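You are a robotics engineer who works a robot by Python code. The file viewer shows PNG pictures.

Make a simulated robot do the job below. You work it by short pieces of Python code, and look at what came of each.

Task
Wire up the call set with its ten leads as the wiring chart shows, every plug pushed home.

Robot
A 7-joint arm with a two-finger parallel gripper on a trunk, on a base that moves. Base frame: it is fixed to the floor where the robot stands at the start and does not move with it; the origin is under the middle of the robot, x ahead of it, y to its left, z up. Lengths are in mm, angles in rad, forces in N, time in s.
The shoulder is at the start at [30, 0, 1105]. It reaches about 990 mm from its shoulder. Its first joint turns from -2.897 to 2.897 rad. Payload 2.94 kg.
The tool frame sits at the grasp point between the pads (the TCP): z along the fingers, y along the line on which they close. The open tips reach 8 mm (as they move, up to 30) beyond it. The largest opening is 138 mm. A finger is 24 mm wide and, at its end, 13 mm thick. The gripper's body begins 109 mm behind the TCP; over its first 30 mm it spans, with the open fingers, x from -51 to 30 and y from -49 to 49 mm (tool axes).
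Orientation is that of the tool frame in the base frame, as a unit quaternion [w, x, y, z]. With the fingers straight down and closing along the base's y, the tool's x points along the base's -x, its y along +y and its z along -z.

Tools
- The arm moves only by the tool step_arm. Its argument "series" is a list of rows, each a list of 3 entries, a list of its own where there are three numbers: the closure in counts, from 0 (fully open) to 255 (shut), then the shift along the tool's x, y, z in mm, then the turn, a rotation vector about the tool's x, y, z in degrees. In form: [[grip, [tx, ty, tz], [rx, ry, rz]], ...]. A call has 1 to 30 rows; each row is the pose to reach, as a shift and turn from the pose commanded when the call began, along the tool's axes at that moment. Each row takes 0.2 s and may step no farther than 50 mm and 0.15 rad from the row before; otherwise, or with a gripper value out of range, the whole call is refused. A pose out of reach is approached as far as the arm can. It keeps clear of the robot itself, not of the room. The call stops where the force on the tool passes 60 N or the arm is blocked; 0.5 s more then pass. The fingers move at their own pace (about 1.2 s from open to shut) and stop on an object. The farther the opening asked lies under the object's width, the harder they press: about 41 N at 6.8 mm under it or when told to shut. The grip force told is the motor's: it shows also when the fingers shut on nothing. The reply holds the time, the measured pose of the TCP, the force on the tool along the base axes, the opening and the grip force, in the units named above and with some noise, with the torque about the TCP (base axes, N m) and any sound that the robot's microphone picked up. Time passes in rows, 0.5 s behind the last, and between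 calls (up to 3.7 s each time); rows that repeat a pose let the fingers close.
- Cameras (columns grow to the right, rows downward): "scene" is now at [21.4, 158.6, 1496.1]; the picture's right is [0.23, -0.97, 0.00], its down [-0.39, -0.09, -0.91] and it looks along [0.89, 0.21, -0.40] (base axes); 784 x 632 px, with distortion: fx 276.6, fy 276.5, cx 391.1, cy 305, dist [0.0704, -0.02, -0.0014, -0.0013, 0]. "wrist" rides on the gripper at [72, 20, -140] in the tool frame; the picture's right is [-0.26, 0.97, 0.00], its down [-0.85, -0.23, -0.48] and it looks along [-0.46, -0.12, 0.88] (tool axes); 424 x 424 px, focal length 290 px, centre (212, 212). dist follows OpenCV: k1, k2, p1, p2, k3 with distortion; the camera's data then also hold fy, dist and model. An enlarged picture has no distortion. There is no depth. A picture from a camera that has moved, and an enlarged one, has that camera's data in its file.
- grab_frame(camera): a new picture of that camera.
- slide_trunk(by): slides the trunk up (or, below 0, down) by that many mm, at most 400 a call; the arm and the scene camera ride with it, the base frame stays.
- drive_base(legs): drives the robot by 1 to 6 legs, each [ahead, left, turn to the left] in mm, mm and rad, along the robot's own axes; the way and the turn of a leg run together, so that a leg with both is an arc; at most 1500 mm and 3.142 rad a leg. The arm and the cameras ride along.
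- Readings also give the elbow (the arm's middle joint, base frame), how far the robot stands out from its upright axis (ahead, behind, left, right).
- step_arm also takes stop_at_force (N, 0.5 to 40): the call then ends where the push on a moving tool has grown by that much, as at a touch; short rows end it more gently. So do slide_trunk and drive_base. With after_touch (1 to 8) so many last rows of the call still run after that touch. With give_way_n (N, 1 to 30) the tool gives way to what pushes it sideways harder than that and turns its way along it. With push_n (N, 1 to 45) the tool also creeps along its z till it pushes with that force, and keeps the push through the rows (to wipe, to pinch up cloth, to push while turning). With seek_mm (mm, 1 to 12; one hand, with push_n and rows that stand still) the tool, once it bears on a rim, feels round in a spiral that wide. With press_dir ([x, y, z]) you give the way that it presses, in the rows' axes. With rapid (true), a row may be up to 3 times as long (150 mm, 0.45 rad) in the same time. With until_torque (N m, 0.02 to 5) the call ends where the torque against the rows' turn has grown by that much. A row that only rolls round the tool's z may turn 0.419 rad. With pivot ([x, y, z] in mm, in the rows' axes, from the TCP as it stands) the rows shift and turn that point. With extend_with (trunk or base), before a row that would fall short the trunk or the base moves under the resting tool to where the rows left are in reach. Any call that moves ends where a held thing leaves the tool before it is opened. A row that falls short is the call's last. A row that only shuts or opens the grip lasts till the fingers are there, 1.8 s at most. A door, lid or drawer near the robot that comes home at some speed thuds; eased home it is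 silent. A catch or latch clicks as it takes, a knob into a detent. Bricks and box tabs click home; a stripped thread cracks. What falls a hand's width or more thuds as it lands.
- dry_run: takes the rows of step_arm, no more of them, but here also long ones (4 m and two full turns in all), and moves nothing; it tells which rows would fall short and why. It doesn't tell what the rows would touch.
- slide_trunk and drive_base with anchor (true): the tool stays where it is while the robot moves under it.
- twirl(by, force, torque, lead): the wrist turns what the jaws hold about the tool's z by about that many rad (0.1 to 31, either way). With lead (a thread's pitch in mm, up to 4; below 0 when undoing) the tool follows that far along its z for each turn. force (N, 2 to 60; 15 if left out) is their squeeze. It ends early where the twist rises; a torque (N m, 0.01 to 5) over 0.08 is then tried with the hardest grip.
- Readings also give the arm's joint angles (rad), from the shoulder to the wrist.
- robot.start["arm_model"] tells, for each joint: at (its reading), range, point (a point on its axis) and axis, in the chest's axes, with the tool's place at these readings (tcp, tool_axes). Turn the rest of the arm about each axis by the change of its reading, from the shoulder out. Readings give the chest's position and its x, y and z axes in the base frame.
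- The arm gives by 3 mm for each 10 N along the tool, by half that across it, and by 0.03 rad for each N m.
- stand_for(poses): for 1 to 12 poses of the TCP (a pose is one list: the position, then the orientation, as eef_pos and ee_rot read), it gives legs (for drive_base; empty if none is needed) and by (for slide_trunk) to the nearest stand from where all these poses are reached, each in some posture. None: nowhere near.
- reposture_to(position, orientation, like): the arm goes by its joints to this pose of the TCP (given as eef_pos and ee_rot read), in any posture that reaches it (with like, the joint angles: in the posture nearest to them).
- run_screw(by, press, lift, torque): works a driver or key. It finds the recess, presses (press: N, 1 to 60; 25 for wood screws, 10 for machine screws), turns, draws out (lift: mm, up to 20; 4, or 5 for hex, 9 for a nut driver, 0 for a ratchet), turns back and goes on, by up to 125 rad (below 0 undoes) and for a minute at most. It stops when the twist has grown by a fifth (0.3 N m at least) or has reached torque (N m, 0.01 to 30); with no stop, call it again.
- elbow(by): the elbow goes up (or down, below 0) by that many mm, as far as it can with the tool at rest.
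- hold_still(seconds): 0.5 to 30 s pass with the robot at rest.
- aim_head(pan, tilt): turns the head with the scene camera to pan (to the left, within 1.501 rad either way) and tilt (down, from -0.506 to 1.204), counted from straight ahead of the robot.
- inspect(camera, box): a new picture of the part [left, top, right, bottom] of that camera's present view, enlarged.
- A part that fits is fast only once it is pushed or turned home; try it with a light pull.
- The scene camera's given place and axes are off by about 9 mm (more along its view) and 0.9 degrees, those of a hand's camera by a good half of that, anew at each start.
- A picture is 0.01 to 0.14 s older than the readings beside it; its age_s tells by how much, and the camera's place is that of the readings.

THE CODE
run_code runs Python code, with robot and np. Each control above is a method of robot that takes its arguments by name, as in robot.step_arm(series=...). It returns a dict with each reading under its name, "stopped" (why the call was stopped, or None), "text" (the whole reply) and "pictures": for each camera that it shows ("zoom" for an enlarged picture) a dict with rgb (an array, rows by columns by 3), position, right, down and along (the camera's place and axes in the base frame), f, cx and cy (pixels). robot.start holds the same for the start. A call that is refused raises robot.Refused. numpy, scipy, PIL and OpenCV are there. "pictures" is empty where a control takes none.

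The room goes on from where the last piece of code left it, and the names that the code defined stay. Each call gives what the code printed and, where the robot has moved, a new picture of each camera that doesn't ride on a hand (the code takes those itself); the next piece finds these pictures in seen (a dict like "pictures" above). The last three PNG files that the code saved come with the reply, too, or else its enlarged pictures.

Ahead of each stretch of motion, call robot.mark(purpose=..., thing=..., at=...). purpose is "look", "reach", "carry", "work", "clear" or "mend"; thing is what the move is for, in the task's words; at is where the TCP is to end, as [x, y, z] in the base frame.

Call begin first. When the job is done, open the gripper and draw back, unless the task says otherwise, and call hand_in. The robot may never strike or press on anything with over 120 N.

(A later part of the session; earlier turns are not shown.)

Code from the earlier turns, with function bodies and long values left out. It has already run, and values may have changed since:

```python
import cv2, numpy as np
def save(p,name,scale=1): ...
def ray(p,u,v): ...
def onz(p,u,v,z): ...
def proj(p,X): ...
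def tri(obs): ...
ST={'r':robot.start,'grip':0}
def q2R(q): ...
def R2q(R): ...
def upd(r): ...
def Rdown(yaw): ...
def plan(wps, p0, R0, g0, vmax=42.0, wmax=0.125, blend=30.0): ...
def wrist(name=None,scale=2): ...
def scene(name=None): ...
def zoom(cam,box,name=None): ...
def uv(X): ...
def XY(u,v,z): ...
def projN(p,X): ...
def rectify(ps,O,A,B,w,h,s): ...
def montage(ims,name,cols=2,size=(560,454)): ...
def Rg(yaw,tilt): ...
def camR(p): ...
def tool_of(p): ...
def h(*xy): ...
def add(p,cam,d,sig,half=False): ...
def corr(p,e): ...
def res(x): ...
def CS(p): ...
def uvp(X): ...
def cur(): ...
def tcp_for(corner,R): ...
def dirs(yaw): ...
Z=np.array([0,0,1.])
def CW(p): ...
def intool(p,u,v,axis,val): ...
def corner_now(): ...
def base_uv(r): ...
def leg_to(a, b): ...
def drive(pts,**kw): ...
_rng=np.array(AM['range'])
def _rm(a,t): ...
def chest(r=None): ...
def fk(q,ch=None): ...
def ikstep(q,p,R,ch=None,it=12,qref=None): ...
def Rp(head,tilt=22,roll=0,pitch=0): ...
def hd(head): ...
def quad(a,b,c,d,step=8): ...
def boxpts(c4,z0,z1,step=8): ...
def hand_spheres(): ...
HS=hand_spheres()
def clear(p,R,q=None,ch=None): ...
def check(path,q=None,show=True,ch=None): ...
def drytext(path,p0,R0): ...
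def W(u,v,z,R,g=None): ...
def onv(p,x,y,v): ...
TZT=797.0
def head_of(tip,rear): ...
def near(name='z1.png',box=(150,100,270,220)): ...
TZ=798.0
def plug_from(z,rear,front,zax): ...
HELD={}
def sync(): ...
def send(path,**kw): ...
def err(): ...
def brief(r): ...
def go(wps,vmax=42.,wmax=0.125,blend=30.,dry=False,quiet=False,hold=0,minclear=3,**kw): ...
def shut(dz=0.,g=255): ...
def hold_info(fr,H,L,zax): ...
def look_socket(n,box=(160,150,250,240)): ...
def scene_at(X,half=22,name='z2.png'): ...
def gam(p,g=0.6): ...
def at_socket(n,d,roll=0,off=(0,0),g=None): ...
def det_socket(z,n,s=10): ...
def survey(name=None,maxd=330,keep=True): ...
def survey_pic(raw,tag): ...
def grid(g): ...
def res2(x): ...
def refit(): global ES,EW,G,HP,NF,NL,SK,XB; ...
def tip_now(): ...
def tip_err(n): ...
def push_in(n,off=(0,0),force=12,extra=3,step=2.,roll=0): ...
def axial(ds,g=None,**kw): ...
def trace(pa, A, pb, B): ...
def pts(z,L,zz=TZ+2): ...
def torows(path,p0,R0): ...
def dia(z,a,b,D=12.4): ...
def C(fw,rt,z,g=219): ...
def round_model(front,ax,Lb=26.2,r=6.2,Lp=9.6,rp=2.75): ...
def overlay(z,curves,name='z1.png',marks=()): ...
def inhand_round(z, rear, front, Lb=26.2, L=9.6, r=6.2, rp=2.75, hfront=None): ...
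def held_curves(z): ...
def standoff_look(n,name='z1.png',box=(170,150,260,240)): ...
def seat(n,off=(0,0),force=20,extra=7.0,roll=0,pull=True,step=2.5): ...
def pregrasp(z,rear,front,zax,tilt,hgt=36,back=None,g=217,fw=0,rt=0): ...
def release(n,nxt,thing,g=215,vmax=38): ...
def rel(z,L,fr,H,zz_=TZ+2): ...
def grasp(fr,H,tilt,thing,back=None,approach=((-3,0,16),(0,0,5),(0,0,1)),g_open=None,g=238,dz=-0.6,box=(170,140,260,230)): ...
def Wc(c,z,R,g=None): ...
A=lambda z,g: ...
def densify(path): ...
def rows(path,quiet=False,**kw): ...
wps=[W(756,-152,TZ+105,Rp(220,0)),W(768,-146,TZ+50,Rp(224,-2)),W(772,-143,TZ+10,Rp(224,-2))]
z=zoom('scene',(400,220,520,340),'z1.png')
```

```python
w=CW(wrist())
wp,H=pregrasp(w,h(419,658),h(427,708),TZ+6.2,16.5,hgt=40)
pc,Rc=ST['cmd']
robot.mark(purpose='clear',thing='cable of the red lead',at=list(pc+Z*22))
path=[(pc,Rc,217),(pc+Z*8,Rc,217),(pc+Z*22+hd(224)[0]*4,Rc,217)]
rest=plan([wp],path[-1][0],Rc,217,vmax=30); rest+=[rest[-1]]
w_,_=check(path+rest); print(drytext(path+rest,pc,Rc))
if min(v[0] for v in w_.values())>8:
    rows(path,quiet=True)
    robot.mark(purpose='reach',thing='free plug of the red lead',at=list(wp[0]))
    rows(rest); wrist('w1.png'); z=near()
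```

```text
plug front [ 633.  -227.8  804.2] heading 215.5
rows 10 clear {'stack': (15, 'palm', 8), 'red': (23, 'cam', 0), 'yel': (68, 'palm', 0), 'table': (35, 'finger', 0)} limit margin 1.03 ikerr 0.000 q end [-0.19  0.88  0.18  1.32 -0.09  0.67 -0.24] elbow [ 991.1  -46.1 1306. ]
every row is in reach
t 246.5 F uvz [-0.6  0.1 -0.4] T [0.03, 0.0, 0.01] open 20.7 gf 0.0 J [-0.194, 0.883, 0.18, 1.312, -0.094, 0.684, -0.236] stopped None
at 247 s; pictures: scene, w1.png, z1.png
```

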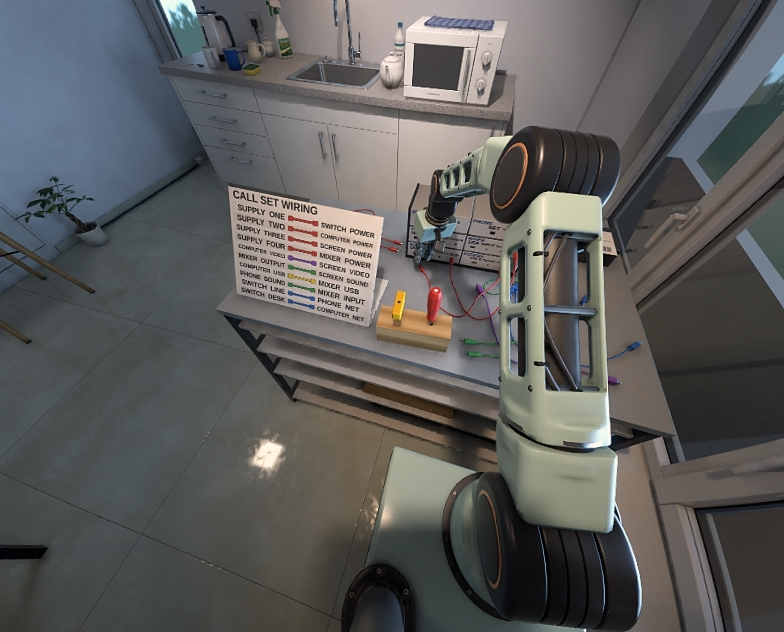

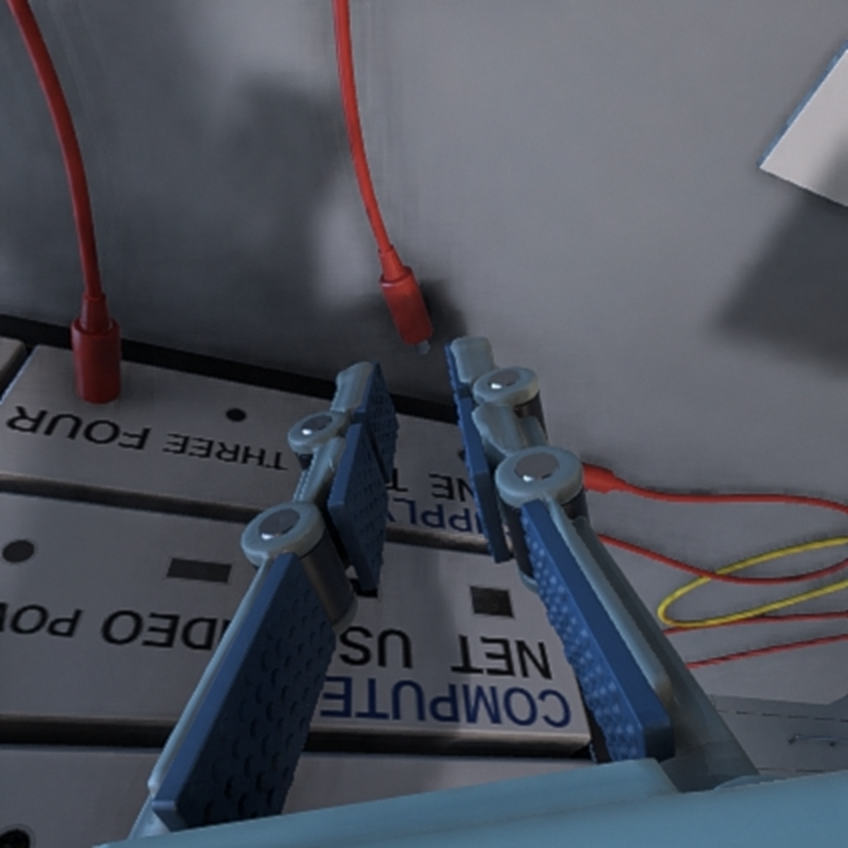

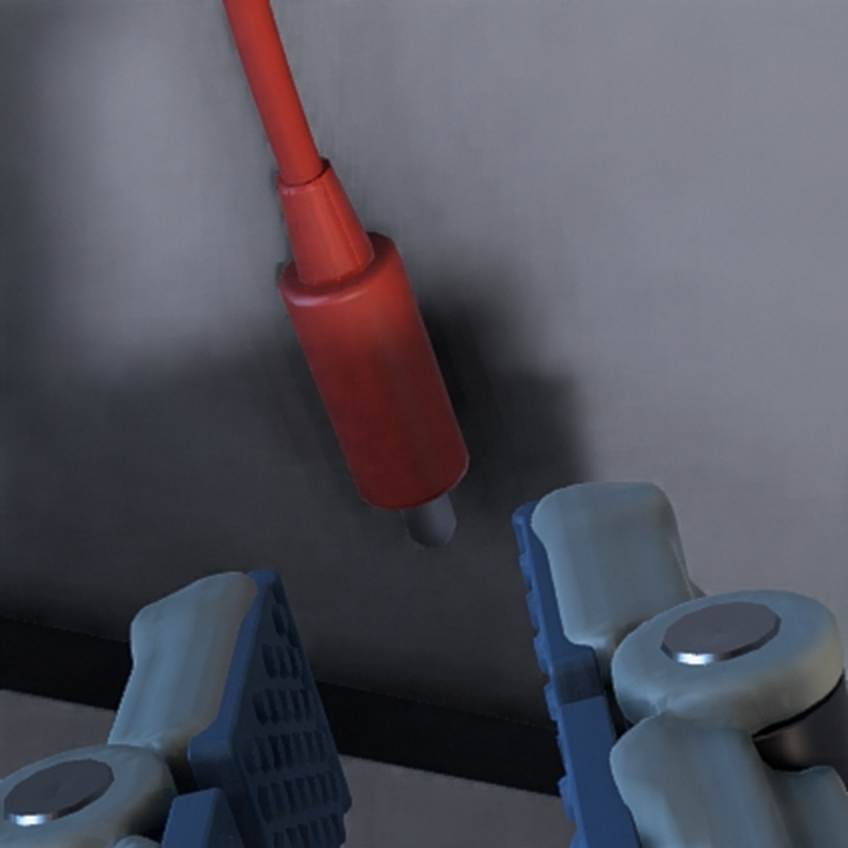

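```python
fr,H=plug_from(z,(335,266),(414,473),TZ+6.2)
f_,l_=hd(H); R=Rp(H,16.5); b=fr-f_*24.3; b[2]=TZT
print(clear(tcp_for(b,R),R))
if clear(tcp_for(b,R),R)['stack'][0]>5:
    z=grasp(fr,H,16.5,'free plug of the red lead')
```

```text
rear [ 657.2 -208.8  804.2] front [ 636.9 -224.8  804.2] len 25.8 head 218.3
{'chart': (91, 'j6'), 'stack': (17, 'palm'), 'block': (117, 'cam'), 'red': (92, 'cam'), 'yel': (87, 'cam'), 'printer': (413, 'palm'), 'window': (549, 'j6'), 'table': (26, 'finger')}
t 248.8 F uvz [ 1.3 -0.2  4.1] T [0.0, -0.07, 0.01] open 12.6 gf 13.1 J [-0.169, 0.937, 0.197, 1.353, -0.103, 0.593, -0.293] stopped None
   >> mean force: [2.07, 0.29, 4.14]
corner [ 659.  -210.1  797. ] want [ 656.  -209.8  796.4] (array([ 2.1, -1.6,  2. ]), array([ 0.03, -0.08, -0.14]))
at 249 s; pictures: scene, z1.png
```

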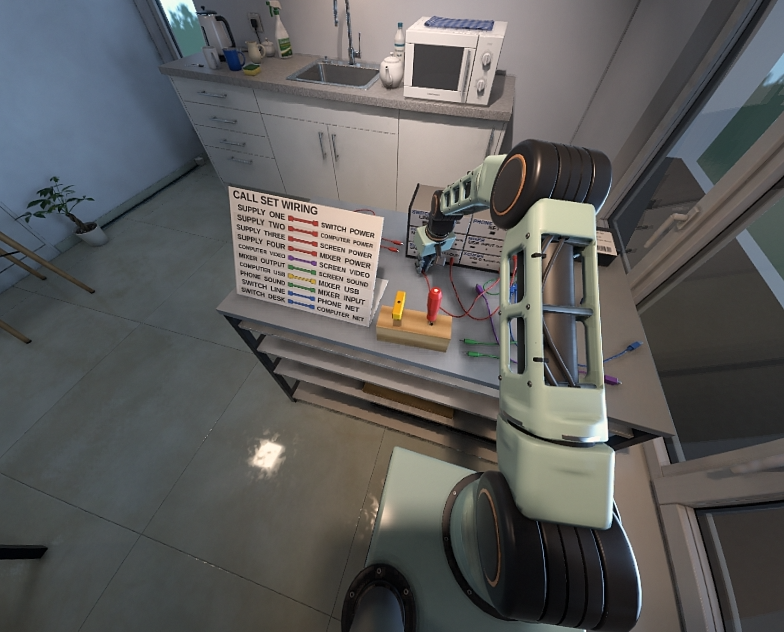

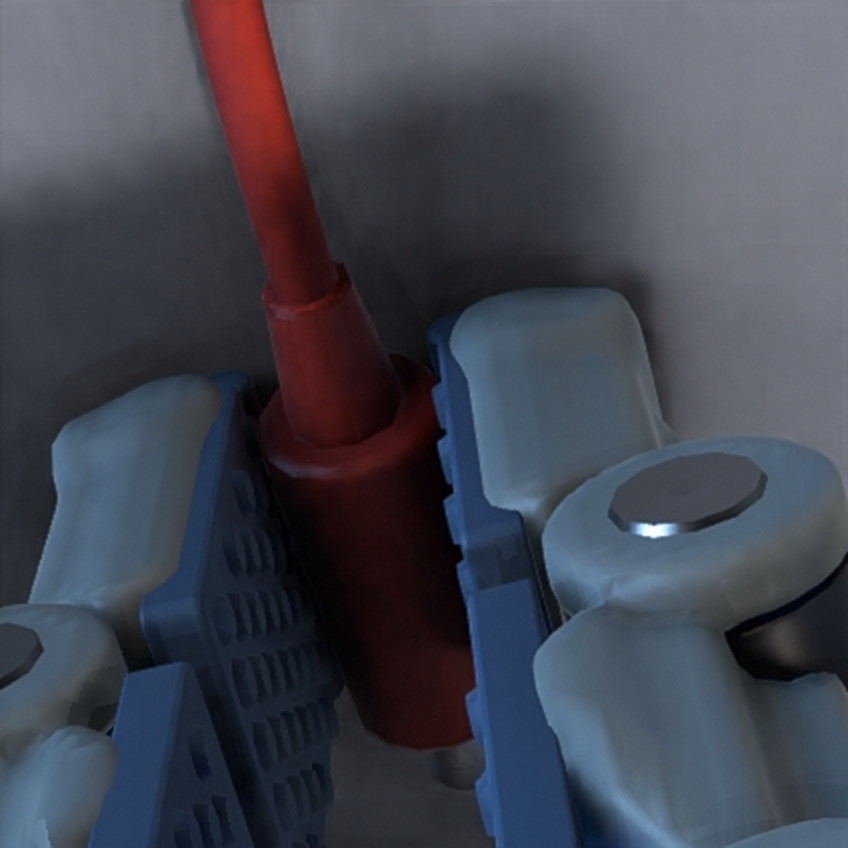

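```python
inhand_round(z,(353,412),(433,688))
overlay(z,held_curves(z),'z2.png')
sync()
pc,Rc=ST['cmd']; f_,l_=hd(H)
wps=[(pc+Z*16-f_*8,Rc,None),at_socket('THREE',42),at_socket('THREE',12)]
robot.mark(purpose='carry',thing='red plug to SUPPLY THREE',at=list(wps[-1][0]))
go(wps,vmax=25,hold=2)
z,m=standoff_look('THREE')
```

```text
tool y -0.55 0.48
[-24.6085   0.      34.1704] tilt 17.5
rows 11 clear {'stack': (25, 'finger', 0), 'red': (54, 'cam', 5), 'yel': (51, 'cam', 5), 'table': (35, 'finger', 0)} limit margin 1.03 ikerr 0.000 q end [-0.37  0.84 -0.11  1.43 -0.01  0.58  0.3 ] elbow [1013.8  -84.7 1319.2]
t 251.1 F uvz [-0.6 -0.4  0.7] T [-0.02, 0.02, 0.02] open 12.6 gf 13.5 J [-0.37, 0.84, -0.113, 1.431, -0.016, 0.581, 0.305] stopped None
   >> mean force: [0.08, 0.28, 0.03]
   CO_NET left 0.40 up -1.60 size 13.3 9.3
   CO_VIDEO left 0.05 up -1.55 size 15.5 5.9
   MI_USB left -0.25 up -1.55 size 13.6 5.9
   MI_INPUT left -0.40 up -1.65 size 4.8 4.7
   ONE left 0.40 up -1.80 size 7.0 6.8
   TWO left 0.25 up -1.80 size 6.9 6.8
   SC_VIDEO left -0.30 up -1.70 size 15.6 5.8
   SC_SOUND left -0.40 up -1.75 size 4.8 4.7
socket offset left,up [-0.03 -1.67] tip [-10.79  -1.44  -2.42]
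at 251 s; pictures: scene, z2.png, z1.png
```

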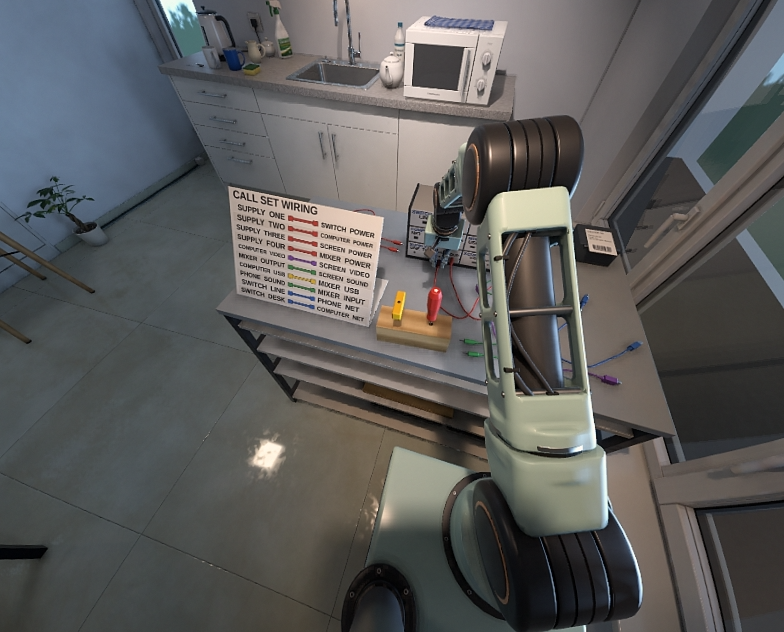

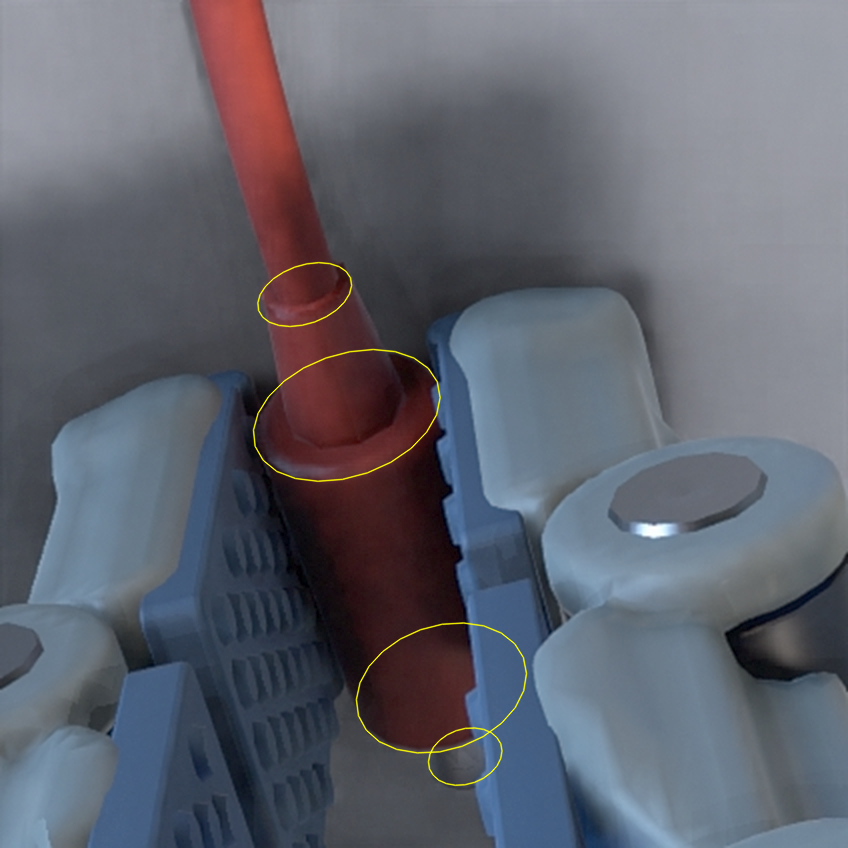

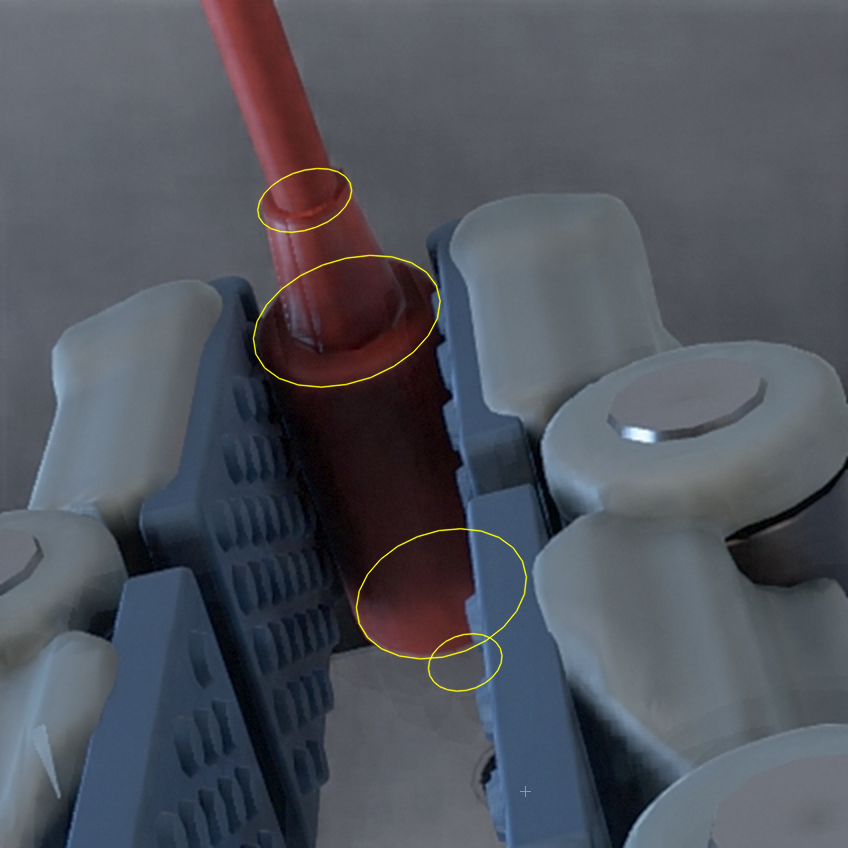

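```python
import io,contextlib
def avg_survey(k=3):
    ms=[]
    for i in range(k):
        with contextlib.redirect_stdout(io.StringIO()):
            o=survey(keep=False)
        ms.append(o.mean(0))
    ms=np.array(ms); print(ms.round(2).tolist()); return ms.mean(0)
m2=avg_survey(3); print(tip_err('THREE'))
ok=seat('THREE',off=(m+3*m2)/4)
wrist('w1.png')
```

```text
[[-0.03, -1.68], [-0.03, -1.67], [-0.03, -1.67]]
[-10.79  -1.44  -2.42]
t 253.5 F uvz [11.7  0.2  1.7] T [0.07, -0.2, 0.04] open 12.6 gf 13.4 J [-0.339, 0.901, -0.093, 1.306, -0.005, 0.656, 0.279] stopped None
   >> heard: snap
pushed: tip [ 9.35  0.88 -0.36] SNAP
t 254.4 F uvz [-3.1 -1.4 -0.7] T [-0.04, 0.03, 0.06] open 12.6 gf 13.2 J [-0.344, 0.887, -0.098, 1.335, -0.007, 0.625, 0.284] stopped None
pulled: tip [9.74 0.77 0.35] force along 3.1
at 254 s; pictures: scene, w1.png
```

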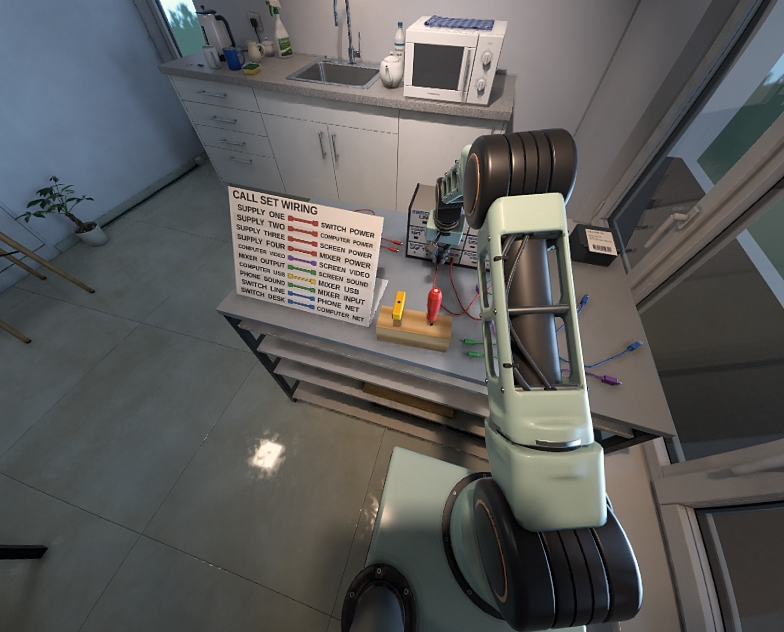

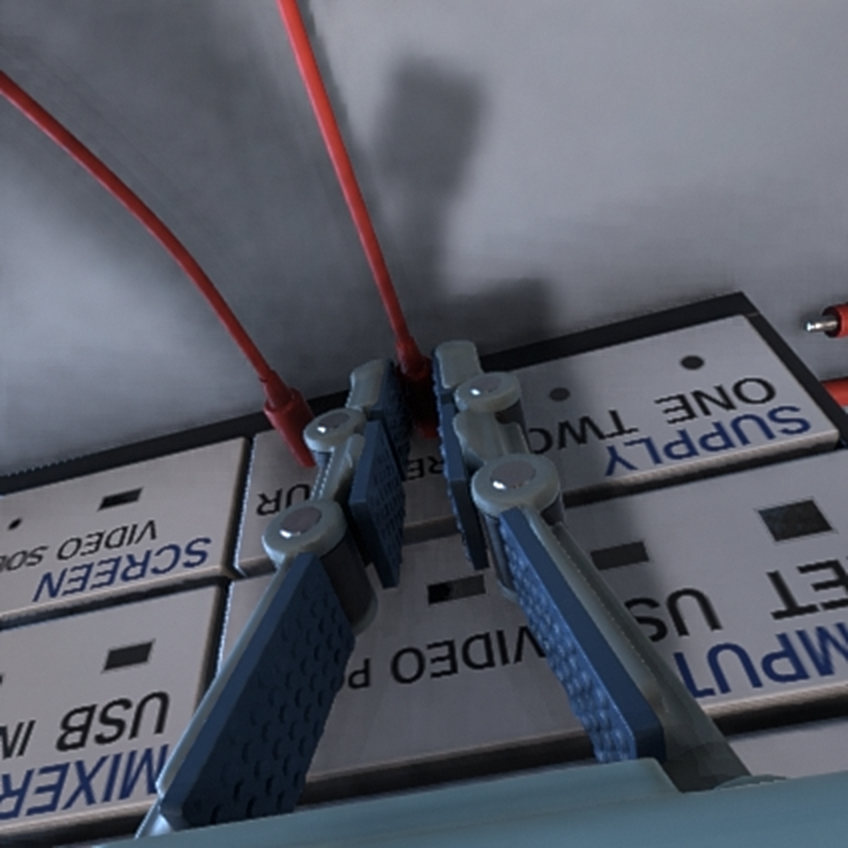

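```python
z=zoom('scene',(575,320,655,400),'z1.png'); zs=CS(z)
for nm,X in [('rear',XY(887,295,TZ+17.8)),('front',XY(891,319,TZ+17.8))]: print(nm,proj(zs,X))
print(HS.round(0).tolist())
```

```text
rear [319.9582 436.7233]
front [407.3751 470.563 ]
[[-22.0, -41.0, -117.0, 9.0], [22.0, -41.0, -117.0, 9.0], [-22.0, -20.0, -117.0, 9.0], [22.0, -20.0, -117.0, 9.0], [-22.0, 0.0, -117.0, 9.0], [22.0, 0.0, -117.0, 9.0], [-22.0, 20.0, -117.0, 9.0], [22.0, 20.0, -117.0, 9.0], [-22.0, 41.0, -117.0, 9.0], [22.0, 41.0, -117.0, 9.0], [-22.0, -41.0, -140.0, 9.0], [22.0, -41.0, -140.0, 9.0], [-22.0, -20.0, -140.0, 9.0], [22.0, -20.0, -140.0, 9.0], [-22.0, 0.0, -140.0, 9.0], [22.0, 0.0, -140.0, 9.0], [-22.0, 20.0, -140.0, 9.0], [22.0, 20.0, -140.0, 9.0], [-22.0, 41.0, -140.0, 9.0], [22.0, 41.0, -140.0, 9.0], [-22.0, -41.0, -165.0, 9.0], [22.0, -41.0, -165.0, 9.0], [-22.0, -20.0, -165.0, 9.0], [22.0, -20.0, -165.0, 9.0], [-22.0, 0.0, -165.0, 9.0], [22.0, 0.0, -165.0, 9.0], [-22.0, 20.0, -165.0, 9.0], [22.0, 20.0, -165.0, 9.0], [-22.0, 41.0, -165.0, 9.0], [22.0, 41.0, -165.0, 9.0], [-22.0, -41.0, -187.0, 9.0], [22.0, -41.0, -187.0, 9.0], [-22.0, -20.0, -187.0, 9.0], [22.0, -20.0, -187.0, 9.0], [-22.0, 0.0, -187.0, 9.0], [22.0, 0.0, -187.0, 9.0], [-22.0, 20.0, -187.0, 9.0], [22.0, 20.0, -187.0, 9.0], [-22.0, 41.0, -187.0, 9.0], [22.0, 41.0, -187.0, 9.0], [-42.0, -20.0, -118.0, 10.0], [-42.0, 0.0, -118.0, 10.0], [-42.0, 20.0, -118.0, 10.0], [-42.0, -20.0, -140.0, 10.0], [-42.0, 0.0, -140.0, 10.0], [-42.0, 20.0, -140.0, 10.0], [-42.0, -20.0, -165.0, 10.0], [-42.0, 0.0, -165.0, 10.0], [-42.0, 20.0, -165.0, 10.0], [0.0, 0.0, -205.0, 44.0], [0.0, 0.0, -235.0, 48.0], [84.0, 23.0, -150.0, 30.0], [55.0, 15.0, -170.0, 18.0], [0.0, -22.0, -12.0, 17.0], [0.0, -24.0, -48.0, 18.0], [0.0, -28.0, -80.0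, 17.0], [0.0, 22.0, -12.0, 17.0], [0.0, 24.0, -48.0, 18.0], [0.0, 28.0, -80.0, 17.0]]
at 254 s; pictures: z1.png
```

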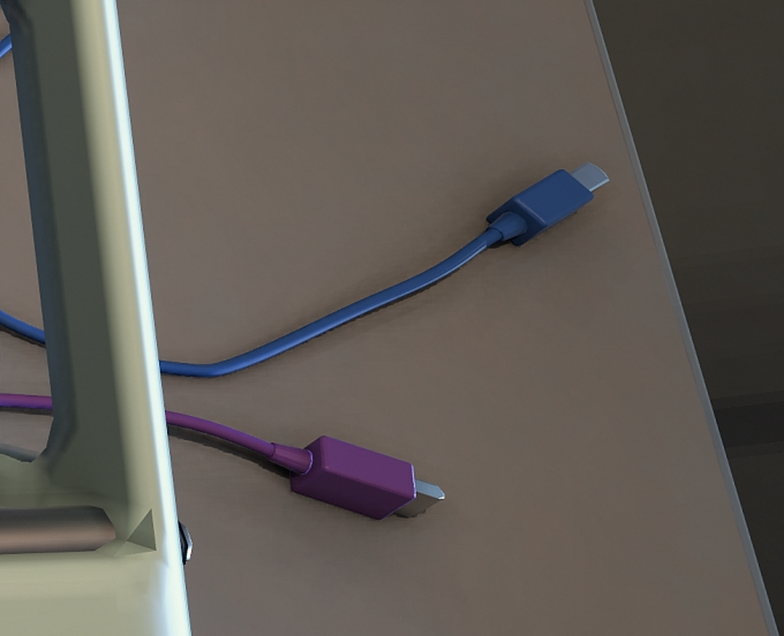

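```python
fA=XY(891,319,TZ+8.9); HA=80; f_,l_=hd(HA)
wpA=Wc(fA-f_*21-f_*12,TZT+42,Rp(HA,45),208)
nxt=[W(700,-150,TZ+130,Rp(180,18),212),W(770,20,TZ+190,Rp(140,28),208),W(860,220,TZ+130,Rp(95,42),208),wpA]
r=release('THREE',nxt,'purple plug',vmax=45)
wrist('w1.png'); z=near(box=(150,110,270,230)); zoom('scene',(420,240,600,400),'z2.png');
```

```text
rows 24 clear {'stack': (10, 'palm', 0), 'table': (59, 'finger', 0)} limit margin 0.45 ikerr 0.000 q end [-0.51  0.92 -0.85  2.01 -0.28  0.52  1.91] elbow [1013.2 -108.5 1305.4]
t 260.1 F uvz [ 0.2  0.9 -0.1] T [0.01, 0.01, 0.03] open 24.9 gf 0.0 J [-0.518, 0.927, -0.852, 2.005, -0.279, 0.527, 1.918] stopped None
(array([-0.6, -0.9, -2.4]), array([ 0.24, -0.38,  0.06]))
at 260 s; pictures: scene, w1.png, z1.png, z2.png
```

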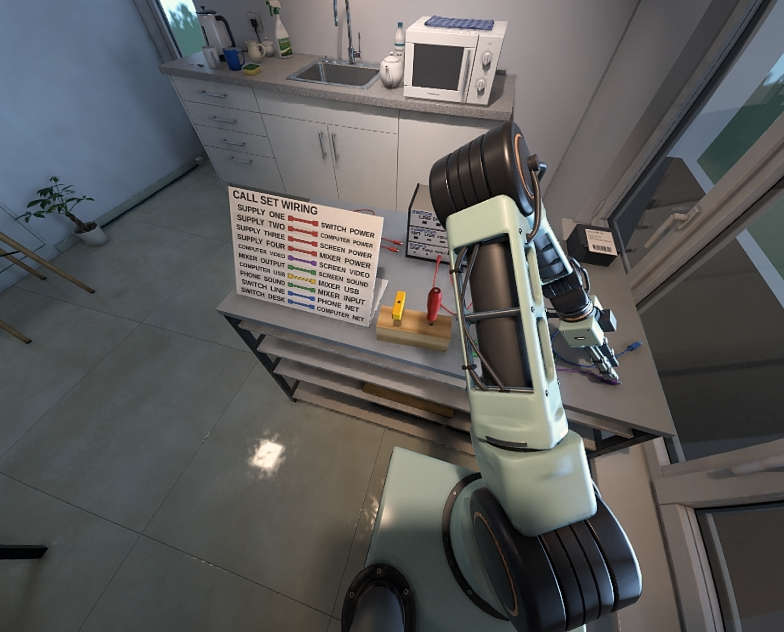

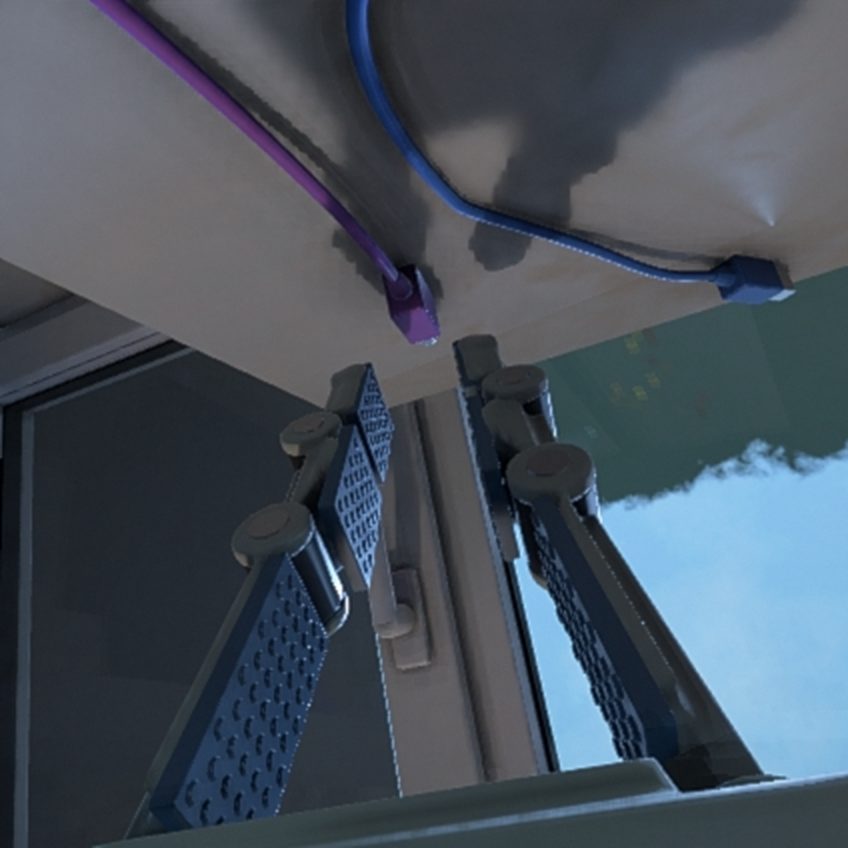

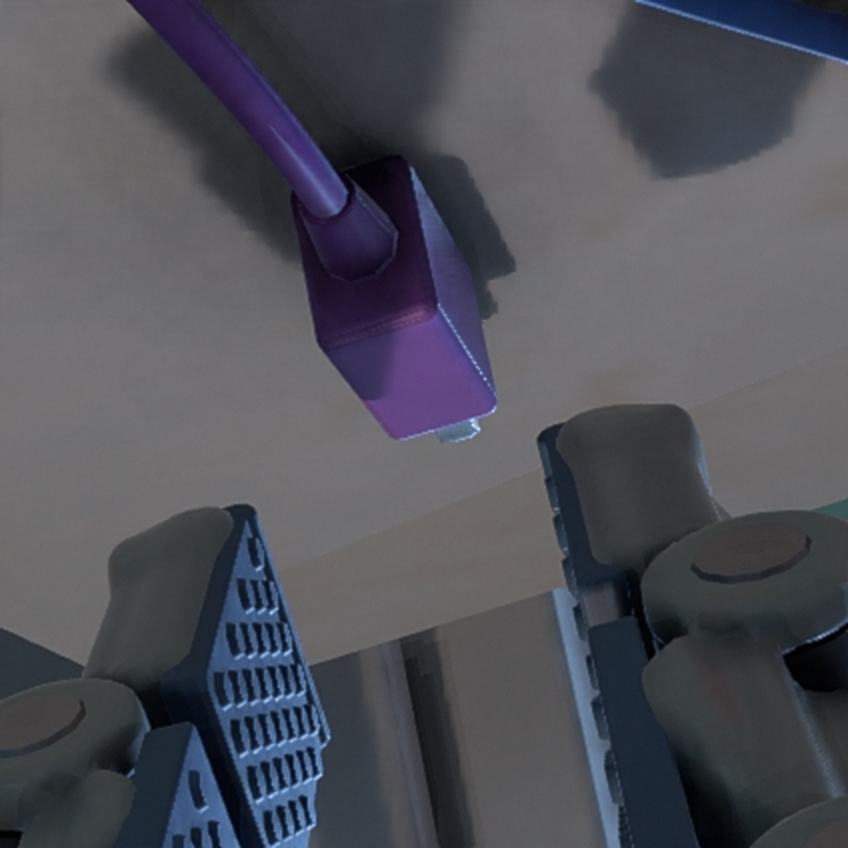

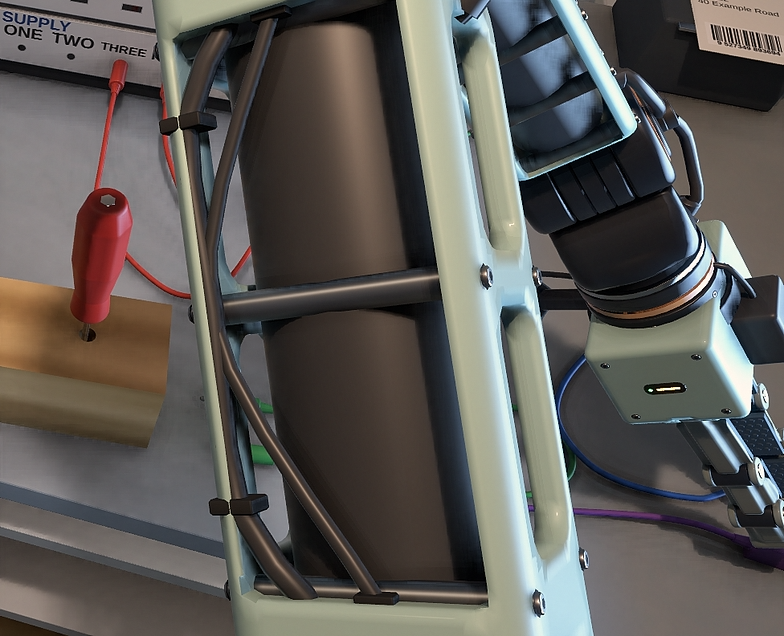

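```python
from scipy.optimize import least_squares
DIM={'hdmi':dict(Lb=25.0,T=11.6,Wd=17.8,L=10.0,bt=4.7,bw=14.5),'usb':dict(Lb=25.0,T=11.6,Wd=17.8,L=12.0,bt=4.7,bw=12.4),'rj':dict(Lb=22.0,T=13,Wd=16,L=12.0,bt=8,bw=12)}
def box_pts(F,ax,lat,up,Lb,a,b):
    # a: size along lat, b: size along up; names: r/f rear/front, t/b top/bottom, l/r (lat + = l)
    return {n1+n2+n3:F-ax*Lb*(n1=='r')+up*b/2*(1 if n2=='t' else -1)+lat*a/2*(1 if n3=='l' else -1) for n1 in 'rf' for n2 in 'tb' for n3 in 'lr'}
def box_curves(F,ax,lat,up,Lb,a,b,L=None,ba=None,bb=None):
    out=[]
    for P in [box_pts(F,ax,lat,up,Lb,a,b)]+([box_pts(F+ax*L,ax,lat,up,L,ba,bb)] if L else []):
        out+=[[P[n1+k] for k in ('tl','tr','br','bl','tl')] for n1 in 'rf']+[[P['r'+k],P['f'+k]] for k in ('tl','tr','br','bl')]
    return out
def fit_box_table(z,clicks,Lb,a,b,H0,free_dims=False):
    k0=list(clicks)[0]; X0=onz(z,*h(*clicks[k0]),TZ+b)
    def mk(x):
        f_,l_=hd(x[2]); d=x[4:7] if free_dims else (Lb,a,b)
        return np.array([x[0],x[1],TZ+d[2]/2+x[3]]),f_,l_,Z,*d
    def res(x):
        P=box_pts(*mk(x)); return np.r_[np.concatenate([(proj(z,P[k])-h(*v))*2 for k,v in clicks.items()]),x[3]*3,*(((x[4:7]-(Lb,a,b))*1.0) if free_dims else [])]
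    x0=[X0[0],X0[1],H0,0]+([Lb,a,b] if free_dims else [])
    s=least_squares(res,x0); m=mk(s.x); print('front',uvp(m[0]),'head %.1f'%s.x[2],'dz %.1f'%s.x[3],'dims',np.round(m[4:],1),'rms %.1f'%np.sqrt(np.mean(s.fun**2)))
    return m[0],s.x[2],m
# in the wrist picture the picture's right is the plug's left
cl={'rtr':(319,349),'rtl':(439,308),'ftr':(393,441),'ftl':(498,408),'rbr':(291,194),'rbl':(406,152)}
fr,H,m=fit_box_table(z,cl,25,11.6,17.8,80,True)
fr,H,m=fit_box_table(z,cl,25,11.6,17.8,80)
overlay(z,box_curves(*m,10,4.7,14.5),'z2.png')
```

```text
front [889.8 324.1 806.8] head 85.2 dz 0.0 dims [24.8 12.4 17.6] rms 1.2
front [889.7 323.6 807.2] head 85.0 dz 0.3 dims [25.  11.6 17.8] rms 2.9
at 260 s; pictures: z2.png
```

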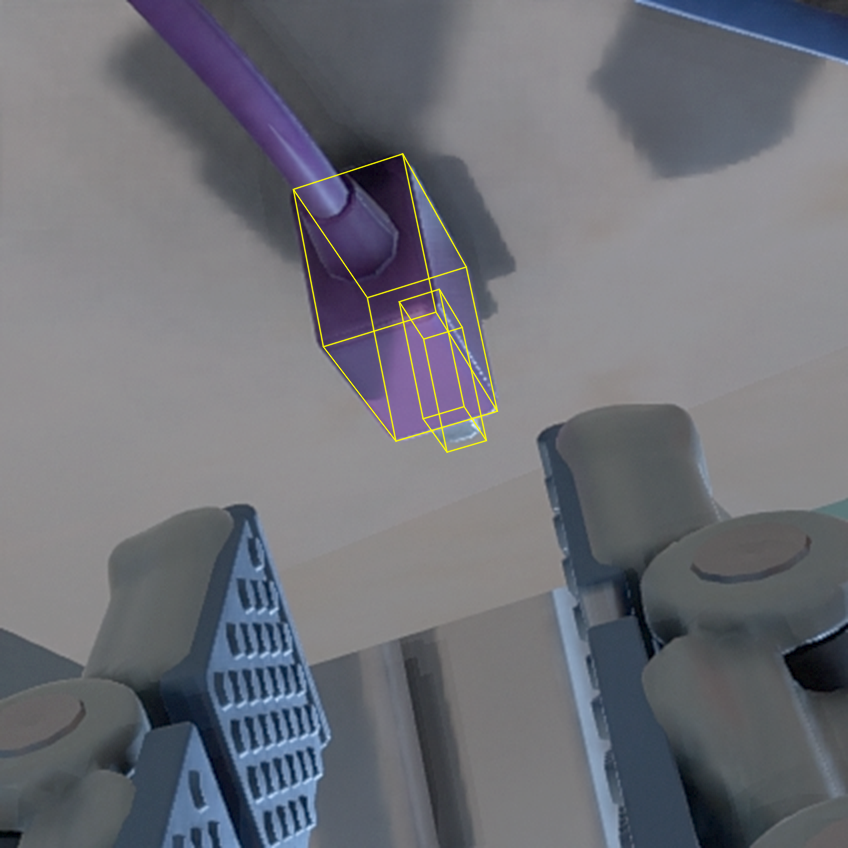

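```python
f_,l_=hd(H); R=Rp(H,45); b=fr-f_*21; b[2]=TZT; p0=tcp_for(b,R)
HELD.clear(); HELD.update(tip=R.inv().apply(fr+f_*10-p0),L=10.0,tilt=45.0); print(HELD)
def Wt(u,v,z,head,roll,pitch=0,g=None,tilt=None):
    R=Rp(head,HELD['tilt'] if tilt is None else tilt,roll,pitch); return (XY(u,v,z)-R.apply(HELD['tip']),R,g)
wps=[Wt(889,325,TZ+120,88,5),Wt(860,240,TZ+330,130,40),Wt(830,170,TZ+470,180,80),Wt(790,90,TZ+430,205,90),Wt(700,-100,TZ+200,200,90),at_socket('CO_VIDEO',50,90),at_socket('CO_VIDEO',12,90),at_socket('CO_VIDEO',-10,90)]
path=plan(wps,p0,R,255)
q=None
for i in range(0,len(path),6):
    w_,q=check(path[i:i+6],q)
print(drytext(path,*ST['cmd']))
```

```text
{'tip': array([-17.1123,  -0.    ,  44.7284]), 'L': 10.0, 'tilt': 45.0}
rows 6 clear {'table': (40, 'finger', 0)} limit margin 0.16 ikerr 0.000 q end [-1.05  0.47 -1.48  2.41 -0.59  0.12  1.81] elbow [1175.8 -104.8 1424.6]
rows 6 clear {} limit margin 0.00 ikerr 1.390 q end [-2.86  0.68 -2.57  2.57 -1.15 -0.08  1.85] elbow [1475.3  -41.2 1403.7]
rows 6 clear {'window': (58, 'j6', 5)} limit margin 0.00 ikerr 1.245 q end [-1.48 -0.03 -2.55  2.08 -1.83 -1.45  2.42] elbow [1265.6   65.1 1464.1]
rows 6 clear {'window': (10, 'j6', 3)} limit margin 0.03 ikerr 0.000 q end [-1.82 -0.62 -2.42  1.69 -2.07 -1.61  2.58] elbow [1195.6  241.  1382.4]
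rows 6 clear {'window': (44, 'j6', 0)} limit margin 0.14 ikerr 0.000 q end [-2.11 -0.93 -2.42  1.91 -1.92 -1.12  2.12] elbow [1098.6  268.8 1299.6]
rows 6 clear {'stack': (41, 'finger', 5), 'block': (42, 'cam', 4), 'red': (25, 'cam', 4), 'table': (46, 'j6', 5)} limit margin 0.05 ikerr 0.000 q end [-2.36 -1.42 -2.31  1.81 -1.33 -0.77  1.38] elbow [1002.8  252.7 1136.3]
rows 1 clear {'stack': (25, 'finger', 0), 'block': (67, 'cam', 0), 'red': (61, 'cam', 0), 'table': (47, 'j6', 0)} limit margin 0.04 ikerr 0.000 q end [-2.38 -1.43 -2.31  1.76 -1.35 -0.76  1.43] elbow [ 997.1  245.8 1133.8]
every row is in reach
at 260 s; pictures: scene
```

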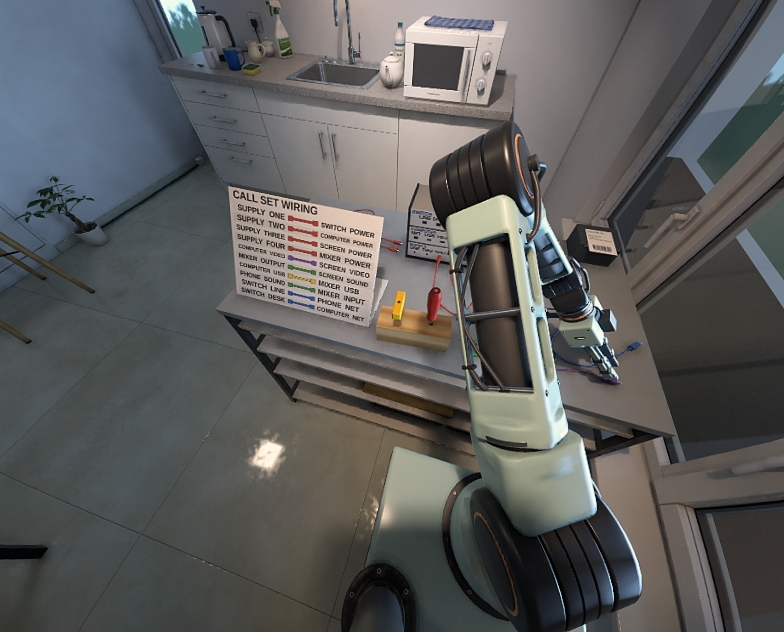

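```python
print(_rng.round(2).tolist())
q=np.array(ST['r']['joint angles']); _,_,P,A=fk(q); print([uvp(x).tolist() for x in P]); print(ST['r']['text'])
```

```text
[[-2.86, 2.86], [-1.47, 2.06], [-2.57, 2.57], [0.03, 2.57], [-2.86, 2.86], [-2.01, 2.01], [-3.0, 3.0]]
[[1282.9, 26.1, 965.0], [1282.9, 26.1, 1105.0], [1209.3, -19.2, 1169.8], [1012.7, -110.3, 1303.0], [938.8, -53.3, 1232.2], [849.1, 82.3, 1058.4], [858.0, 131.3, 1009.1]]
t: 260.1
eef_pos: [733.6, 561.0, 866.5]
ee_rot: [-0.249, 0.708, -0.592, -0.295]
wrist_force: [-0.1, 0.9, -0.1]
torque: [0.01, 0.01, 0.03]
opening: 24.9
grip_force: 0.0
joint angles: [-0.518, 0.927, -0.852, 2.005, -0.279, 0.527, 1.918]
elbow: [990.0, 248.9, 1299.8]
joints allow a turn about the tool's z of: [2.269, -5.585]
trunk travel left (down, up): [-324.0, 130.0]
robot x, y, heading: [1223.9, 480.3, -2.749]
stands out: [508.0, 283.0, 283.0, 294.0]
chest position: [1221.9, 480.9, 1105.0]
chest axes: [[-0.9253, -0.3792, -0.0001], [0.3792, -0.9253, 0.0], [-0.0001, 0.0, 1.0]]
head pan, tilt: [0.251, 0.902]
at 260 s; pictures: none, as the robot has not moved
```

```python
def sim(wps,p0,R0,q0=None,show=False,vmax=42,wmax=0.125):
    path=plan(wps,p0,R0,255,vmax,wmax); q=np.array(ST['r']['joint angles'] if q0 is None else q0,float); q,_=ikstep(q,p0,R0)
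    lim=9;dq=0;tot=0;cl={};em=0
    for i,(p,R,g) in enumerate(path):
        q2,e=ikstep(q,p,R); dq=max(dq,np.abs(q2-q).max()); tot+=np.abs(q2-q).sum(); q=q2; em=max(em,e)
        lim=min(lim,(q-_rng[:,0]).min(),(_rng[:,1]-q).min())
        for k,v in clear(p,R,q).items():
            if v[1]!='finger' and (k not in cl or v[0]<cl[k][0]): cl[k]=v+(i,)
        if show and i%show==0: print(i,q.round(2),'elbow',uvp(fk(q)[2][3]).round(),'wrist',uvp(fk(q)[2][5]).round())
    return dict(n=len(path),lim=round(lim,2),dq=round(dq,2),tot=round(tot,1),em=round(em,3),cl={k:v for k,v in cl.items() if v[0]<60},q=q.round(2),elbow=uvp(fk(q)[2][3]).round())
tail=[Wt(690,-20,TZ+330,195,90),Wt(660,-130,TZ+170,188,90),at_socket('CO_VIDEO',45,90),at_socket('CO_VIDEO',12,90),at_socket('CO_VIDEO',-10,90)]
for name,mid in {'a':[Wt(870,310,TZ+120,85,0),Wt(800,230,TZ+490,100,0),Wt(740,170,TZ+510,150,20),Wt(720,120,TZ+500,190,90)],
                 'b':[Wt(870,310,TZ+120,85,0),Wt(800,230,TZ+490,100,10),Wt(740,170,TZ+510,125,70),Wt(720,120,TZ+500,190,90)],
                 'c':[Wt(870,310,TZ+120,85,0),Wt(780,230,TZ+490,120,0),Wt(720,170,TZ+510,185,10),Wt(720,120,TZ+500,190,90)],
                 'd':[Wt(870,310,TZ+120,85,0),Wt(780,230,TZ+490,90,30),Wt(720,170,TZ+510,110,90),Wt(720,120,TZ+500,190,90)]}.items():
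    print(name,sim(mid+tail,p0,R,show=5))
```

```text
0 [-0.5   0.97 -0.85  2.05 -0.32  0.38  1.9 ] elbow [1004. -110. 1290.] wrist [ 866.   94. 1039.]
5 [-0.73  0.53 -1.04  1.95 -0.45  0.82  1.71] elbow [1122.  -89. 1408.] wrist [ 847.   51. 1238.]
10 [-0.89  0.28 -1.09  1.55 -0.53  1.27  1.42] elbow [1190.  -46. 1447.] wrist [ 842.    9. 1441.]
15 [-1.08 -0.14 -1.01  1.6  -0.75  1.17  1.28] elbow [1271.   68. 1464.] wrist [ 924.   35. 1513.]
20 [-1.21 -0.6  -0.99  1.73 -0.76  0.93  0.97] elbow [1317.  214. 1412.] wrist [ 984.  148. 1503.]
25 [-1.41 -1.07 -1.09  1.69 -0.55  0.89  0.79] elbow [1290.  335. 1293.] wrist [ 970.  288. 1431.]
30 [-1.58 -1.47 -1.16  1.64 -0.24  0.88  0.54] elbow [1236.  381. 1156.] wrist [ 915.  361. 1298.]
35 [-1.69 -1.47 -1.55  1.88  0.1   0.59 -0.02] elbow [1194.  375. 1143.] wrist [ 866.  250. 1141.]
40 [-1.95 -1.47 -1.92  1.98  1.18  0.3  -1.38] elbow [1108.  342. 1131.] wrist [ 858.  127. 1007.]
a {'n': 45, 'lim': np.float64(0.0), 'dq': np.float64(0.46), 'tot': np.float64(17.5), 'em': np.float64(0.205), 'cl': {'block': (45, 'cam', 42), 'red': (27, 'cam', 42), 'table': (46, 'j6', 43), 'window': (3, 'fore', 30)}, 'q': array([-2.35, -1.47, -2.26,  1.76,  1.76,  0.7 , -1.73]), 'elbow': array([1004.,  255., 1121.])}
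0 [-0.5   0.97 -0.85  2.05 -0.32  0.38  1.9 ] elbow [1004. -110. 1290.] wrist [ 866.   94. 1039.]
5 [-0.77  0.51 -1.07  1.98 -0.46  0.77  1.75] elbow [1129.  -90. 1411.] wrist [ 858.   52. 1238.]
10 [-1.08  0.17 -1.22  1.66 -0.63  1.18  1.6 ] elbow [1222.  -24. 1458.] wrist [ 873.   14. 1439.]
15 [-1.21 -0.38 -0.94  1.8  -1.12  1.18  2.01] elbow [1293.  144. 1447.] wrist [ 961.   34. 1481.]
20 [-1.03 -0.67 -0.81  2.2  -1.72  0.67  2.67] elbow [1361.  218. 1401.] wrist [1035.   86. 1392.]
25 [-1.3  -1.23 -1.03  2.08 -1.17  0.44  1.65] elbow [1334.  357. 1241.] wrist [1021.  241. 1351.]
30 [-1.58 -1.47 -1.16  1.65 -0.24  0.87  0.54] elbow [1236.  381. 1156.] wrist [ 915.  360. 1298.]
35 [-1.69 -1.47 -1.56  1.88  0.1   0.58 -0.02] elbow [1194.  375. 1143.] wrist [ 865.  250. 1140.]
40 [-1.95 -1.47 -1.92  1.98  1.19  0.3  -1.39] elbow [1108.  341. 1131.] wrist [ 858.  127. 1006.]
b {'n': 45, 'lim': np.float64(0.0), 'dq': np.float64(0.46), 'tot': np.float64(24.6), 'em': np.float64(0.203), 'cl': {'block': (44, 'cam', 42), 'red': (27, 'cam', 42), 'table': (46, 'j6', 43), 'window': (3, 'fore', 30)}, 'q': array([-2.35, -1.47, -2.26,  1.76,  1.76,  0.7 , -1.73]), 'elbow': array([1004.,  255., 1121.])}
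0 [-0.5   0.97 -0.85  2.05 -0.32  0.38  1.9 ] elbow [1004. -110. 1290.] wrist [ 866.   94. 1039.]
5 [-0.77  0.49 -1.07  2.01 -0.51  0.73  1.68] elbow [1134.  -85. 1415.] wrist [ 865.   53. 1237.]
10 [-1.08  0.04 -1.15  1.72 -0.74  1.12  1.35] elbow [1242.   14. 1464.] wrist [ 892.   29. 1439.]
15 [-1.18 -0.34 -1.06  1.66 -0.83  1.09  0.92] elbow [1291.  134. 1450.] wrist [ 948.   88. 1512.]
20 [-1.43 -0.75 -1.11  1.54 -0.75  1.11  0.3 ] elbow [1277.  262. 1379.] wrist [ 957.  210. 1517.]
25 [-1.55 -1.03 -1.14  1.45 -0.51  1.14  0.33] elbow [1248.  326. 1304.] wrist [ 936.  313. 1465.]
30 [-1.57 -1.33 -1.16  1.55 -0.28  0.99  0.47] elbow [1240.  371. 1204.] wrist [ 920.  367. 1350.]
35 [-1.61 -1.47 -1.4   1.82 -0.05  0.68  0.23] elbow [1222.  380. 1149.] wrist [ 885.  296. 1203.]
40 [-1.82 -1.47 -1.78  1.98  0.53  0.33 -0.63] elbow [1149.  360. 1136.] wrist [ 863.  172. 1057.]
45 [-2.31 -1.47 -2.25  1.82  1.78  0.71 -1.78] elbow [1011.  264. 1121.] wrist [839.  55. 898.]
c {'n': 47, 'lim': np.float64(0.0), 'dq': np.float64(0.46), 'tot': np.float64(17.6), 'em': np.float64(0.203), 'cl': {'block': (44, 'cam', 44), 'red': (27, 'cam', 44), 'table': (46, 'j6', 45), 'window': (2, 'fore', 32)}, 'q': array([-2.35, -1.47, -2.26,  1.76,  1.76,  0.7 , -1.73]), 'elbow': array([1004.,  255., 1121.])}
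0 [-0.5   0.97 -0.85  2.05 -0.32  0.38  1.9 ] elbow [1004. -110. 1290.] wrist [ 866.   94. 1039.]
5 [-0.8   0.54 -1.11  2.   -0.44  0.71  1.85] elbow [1127. -100. 1406.] wrist [ 861.   51. 1233.]
10 [-1.26  0.23 -1.43  1.75 -0.63  1.01  1.93] elbow [1226.  -50. 1454.] wrist [ 881.    7. 1416.]
15 [-1.95  0.32 -2.16  1.91 -0.65  0.58  2.19] elbow [1295.  -74. 1452.] wrist [ 952.    2. 1431.]
20 [-1.55  0.78 -2.06  2.29 -0.44 -0.39  2.61] elbow [1256. -215. 1373.] wrist [1000.   19. 1321.]
25 [-1.48  0.28 -2.17  2.29 -0.94 -1.04  2.5 ] elbow [1250.  -52. 1457.] wrist [1026.  172. 1304.]
30 [-1.55 -0.4  -2.15  1.85 -1.75 -1.21  2.64] elbow [1252.  182. 1430.] wrist [ 960.  328. 1300.]
35 [-1.81 -0.7  -2.19  1.82 -1.96 -1.16  2.49] elbow [1189.  256. 1367.] wrist [ 884.  295. 1196.]
40 [-2.05 -1.07 -2.22  1.98 -1.74 -0.8   1.93] elbow [1098.  296. 1260.] wrist [ 864.  166. 1031.]
45 [-2.31 -1.47 -2.25  1.82 -1.36 -0.71  1.36] elbow [1011.  264. 1121.] wrist [839.  54. 897.]
d {'n': 47, 'lim': np.float64(0.0), 'dq': np.float64(0.4), 'tot': np.float64(20.5), 'em': np.float64(0.004), 'cl': {'block': (44, 'cam', 44), 'red': (27, 'cam', 44), 'table': (46, 'j6', 45), 'window': (35, 'j6', 32)}, 'q': array([-2.35, -1.47, -2.26,  1.76, -1.38, -0.7 ,  1.41]), 'elbow': array([1004.,  255., 1121.])}
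at 260 s; pictures: none, as the robot has not moved
```

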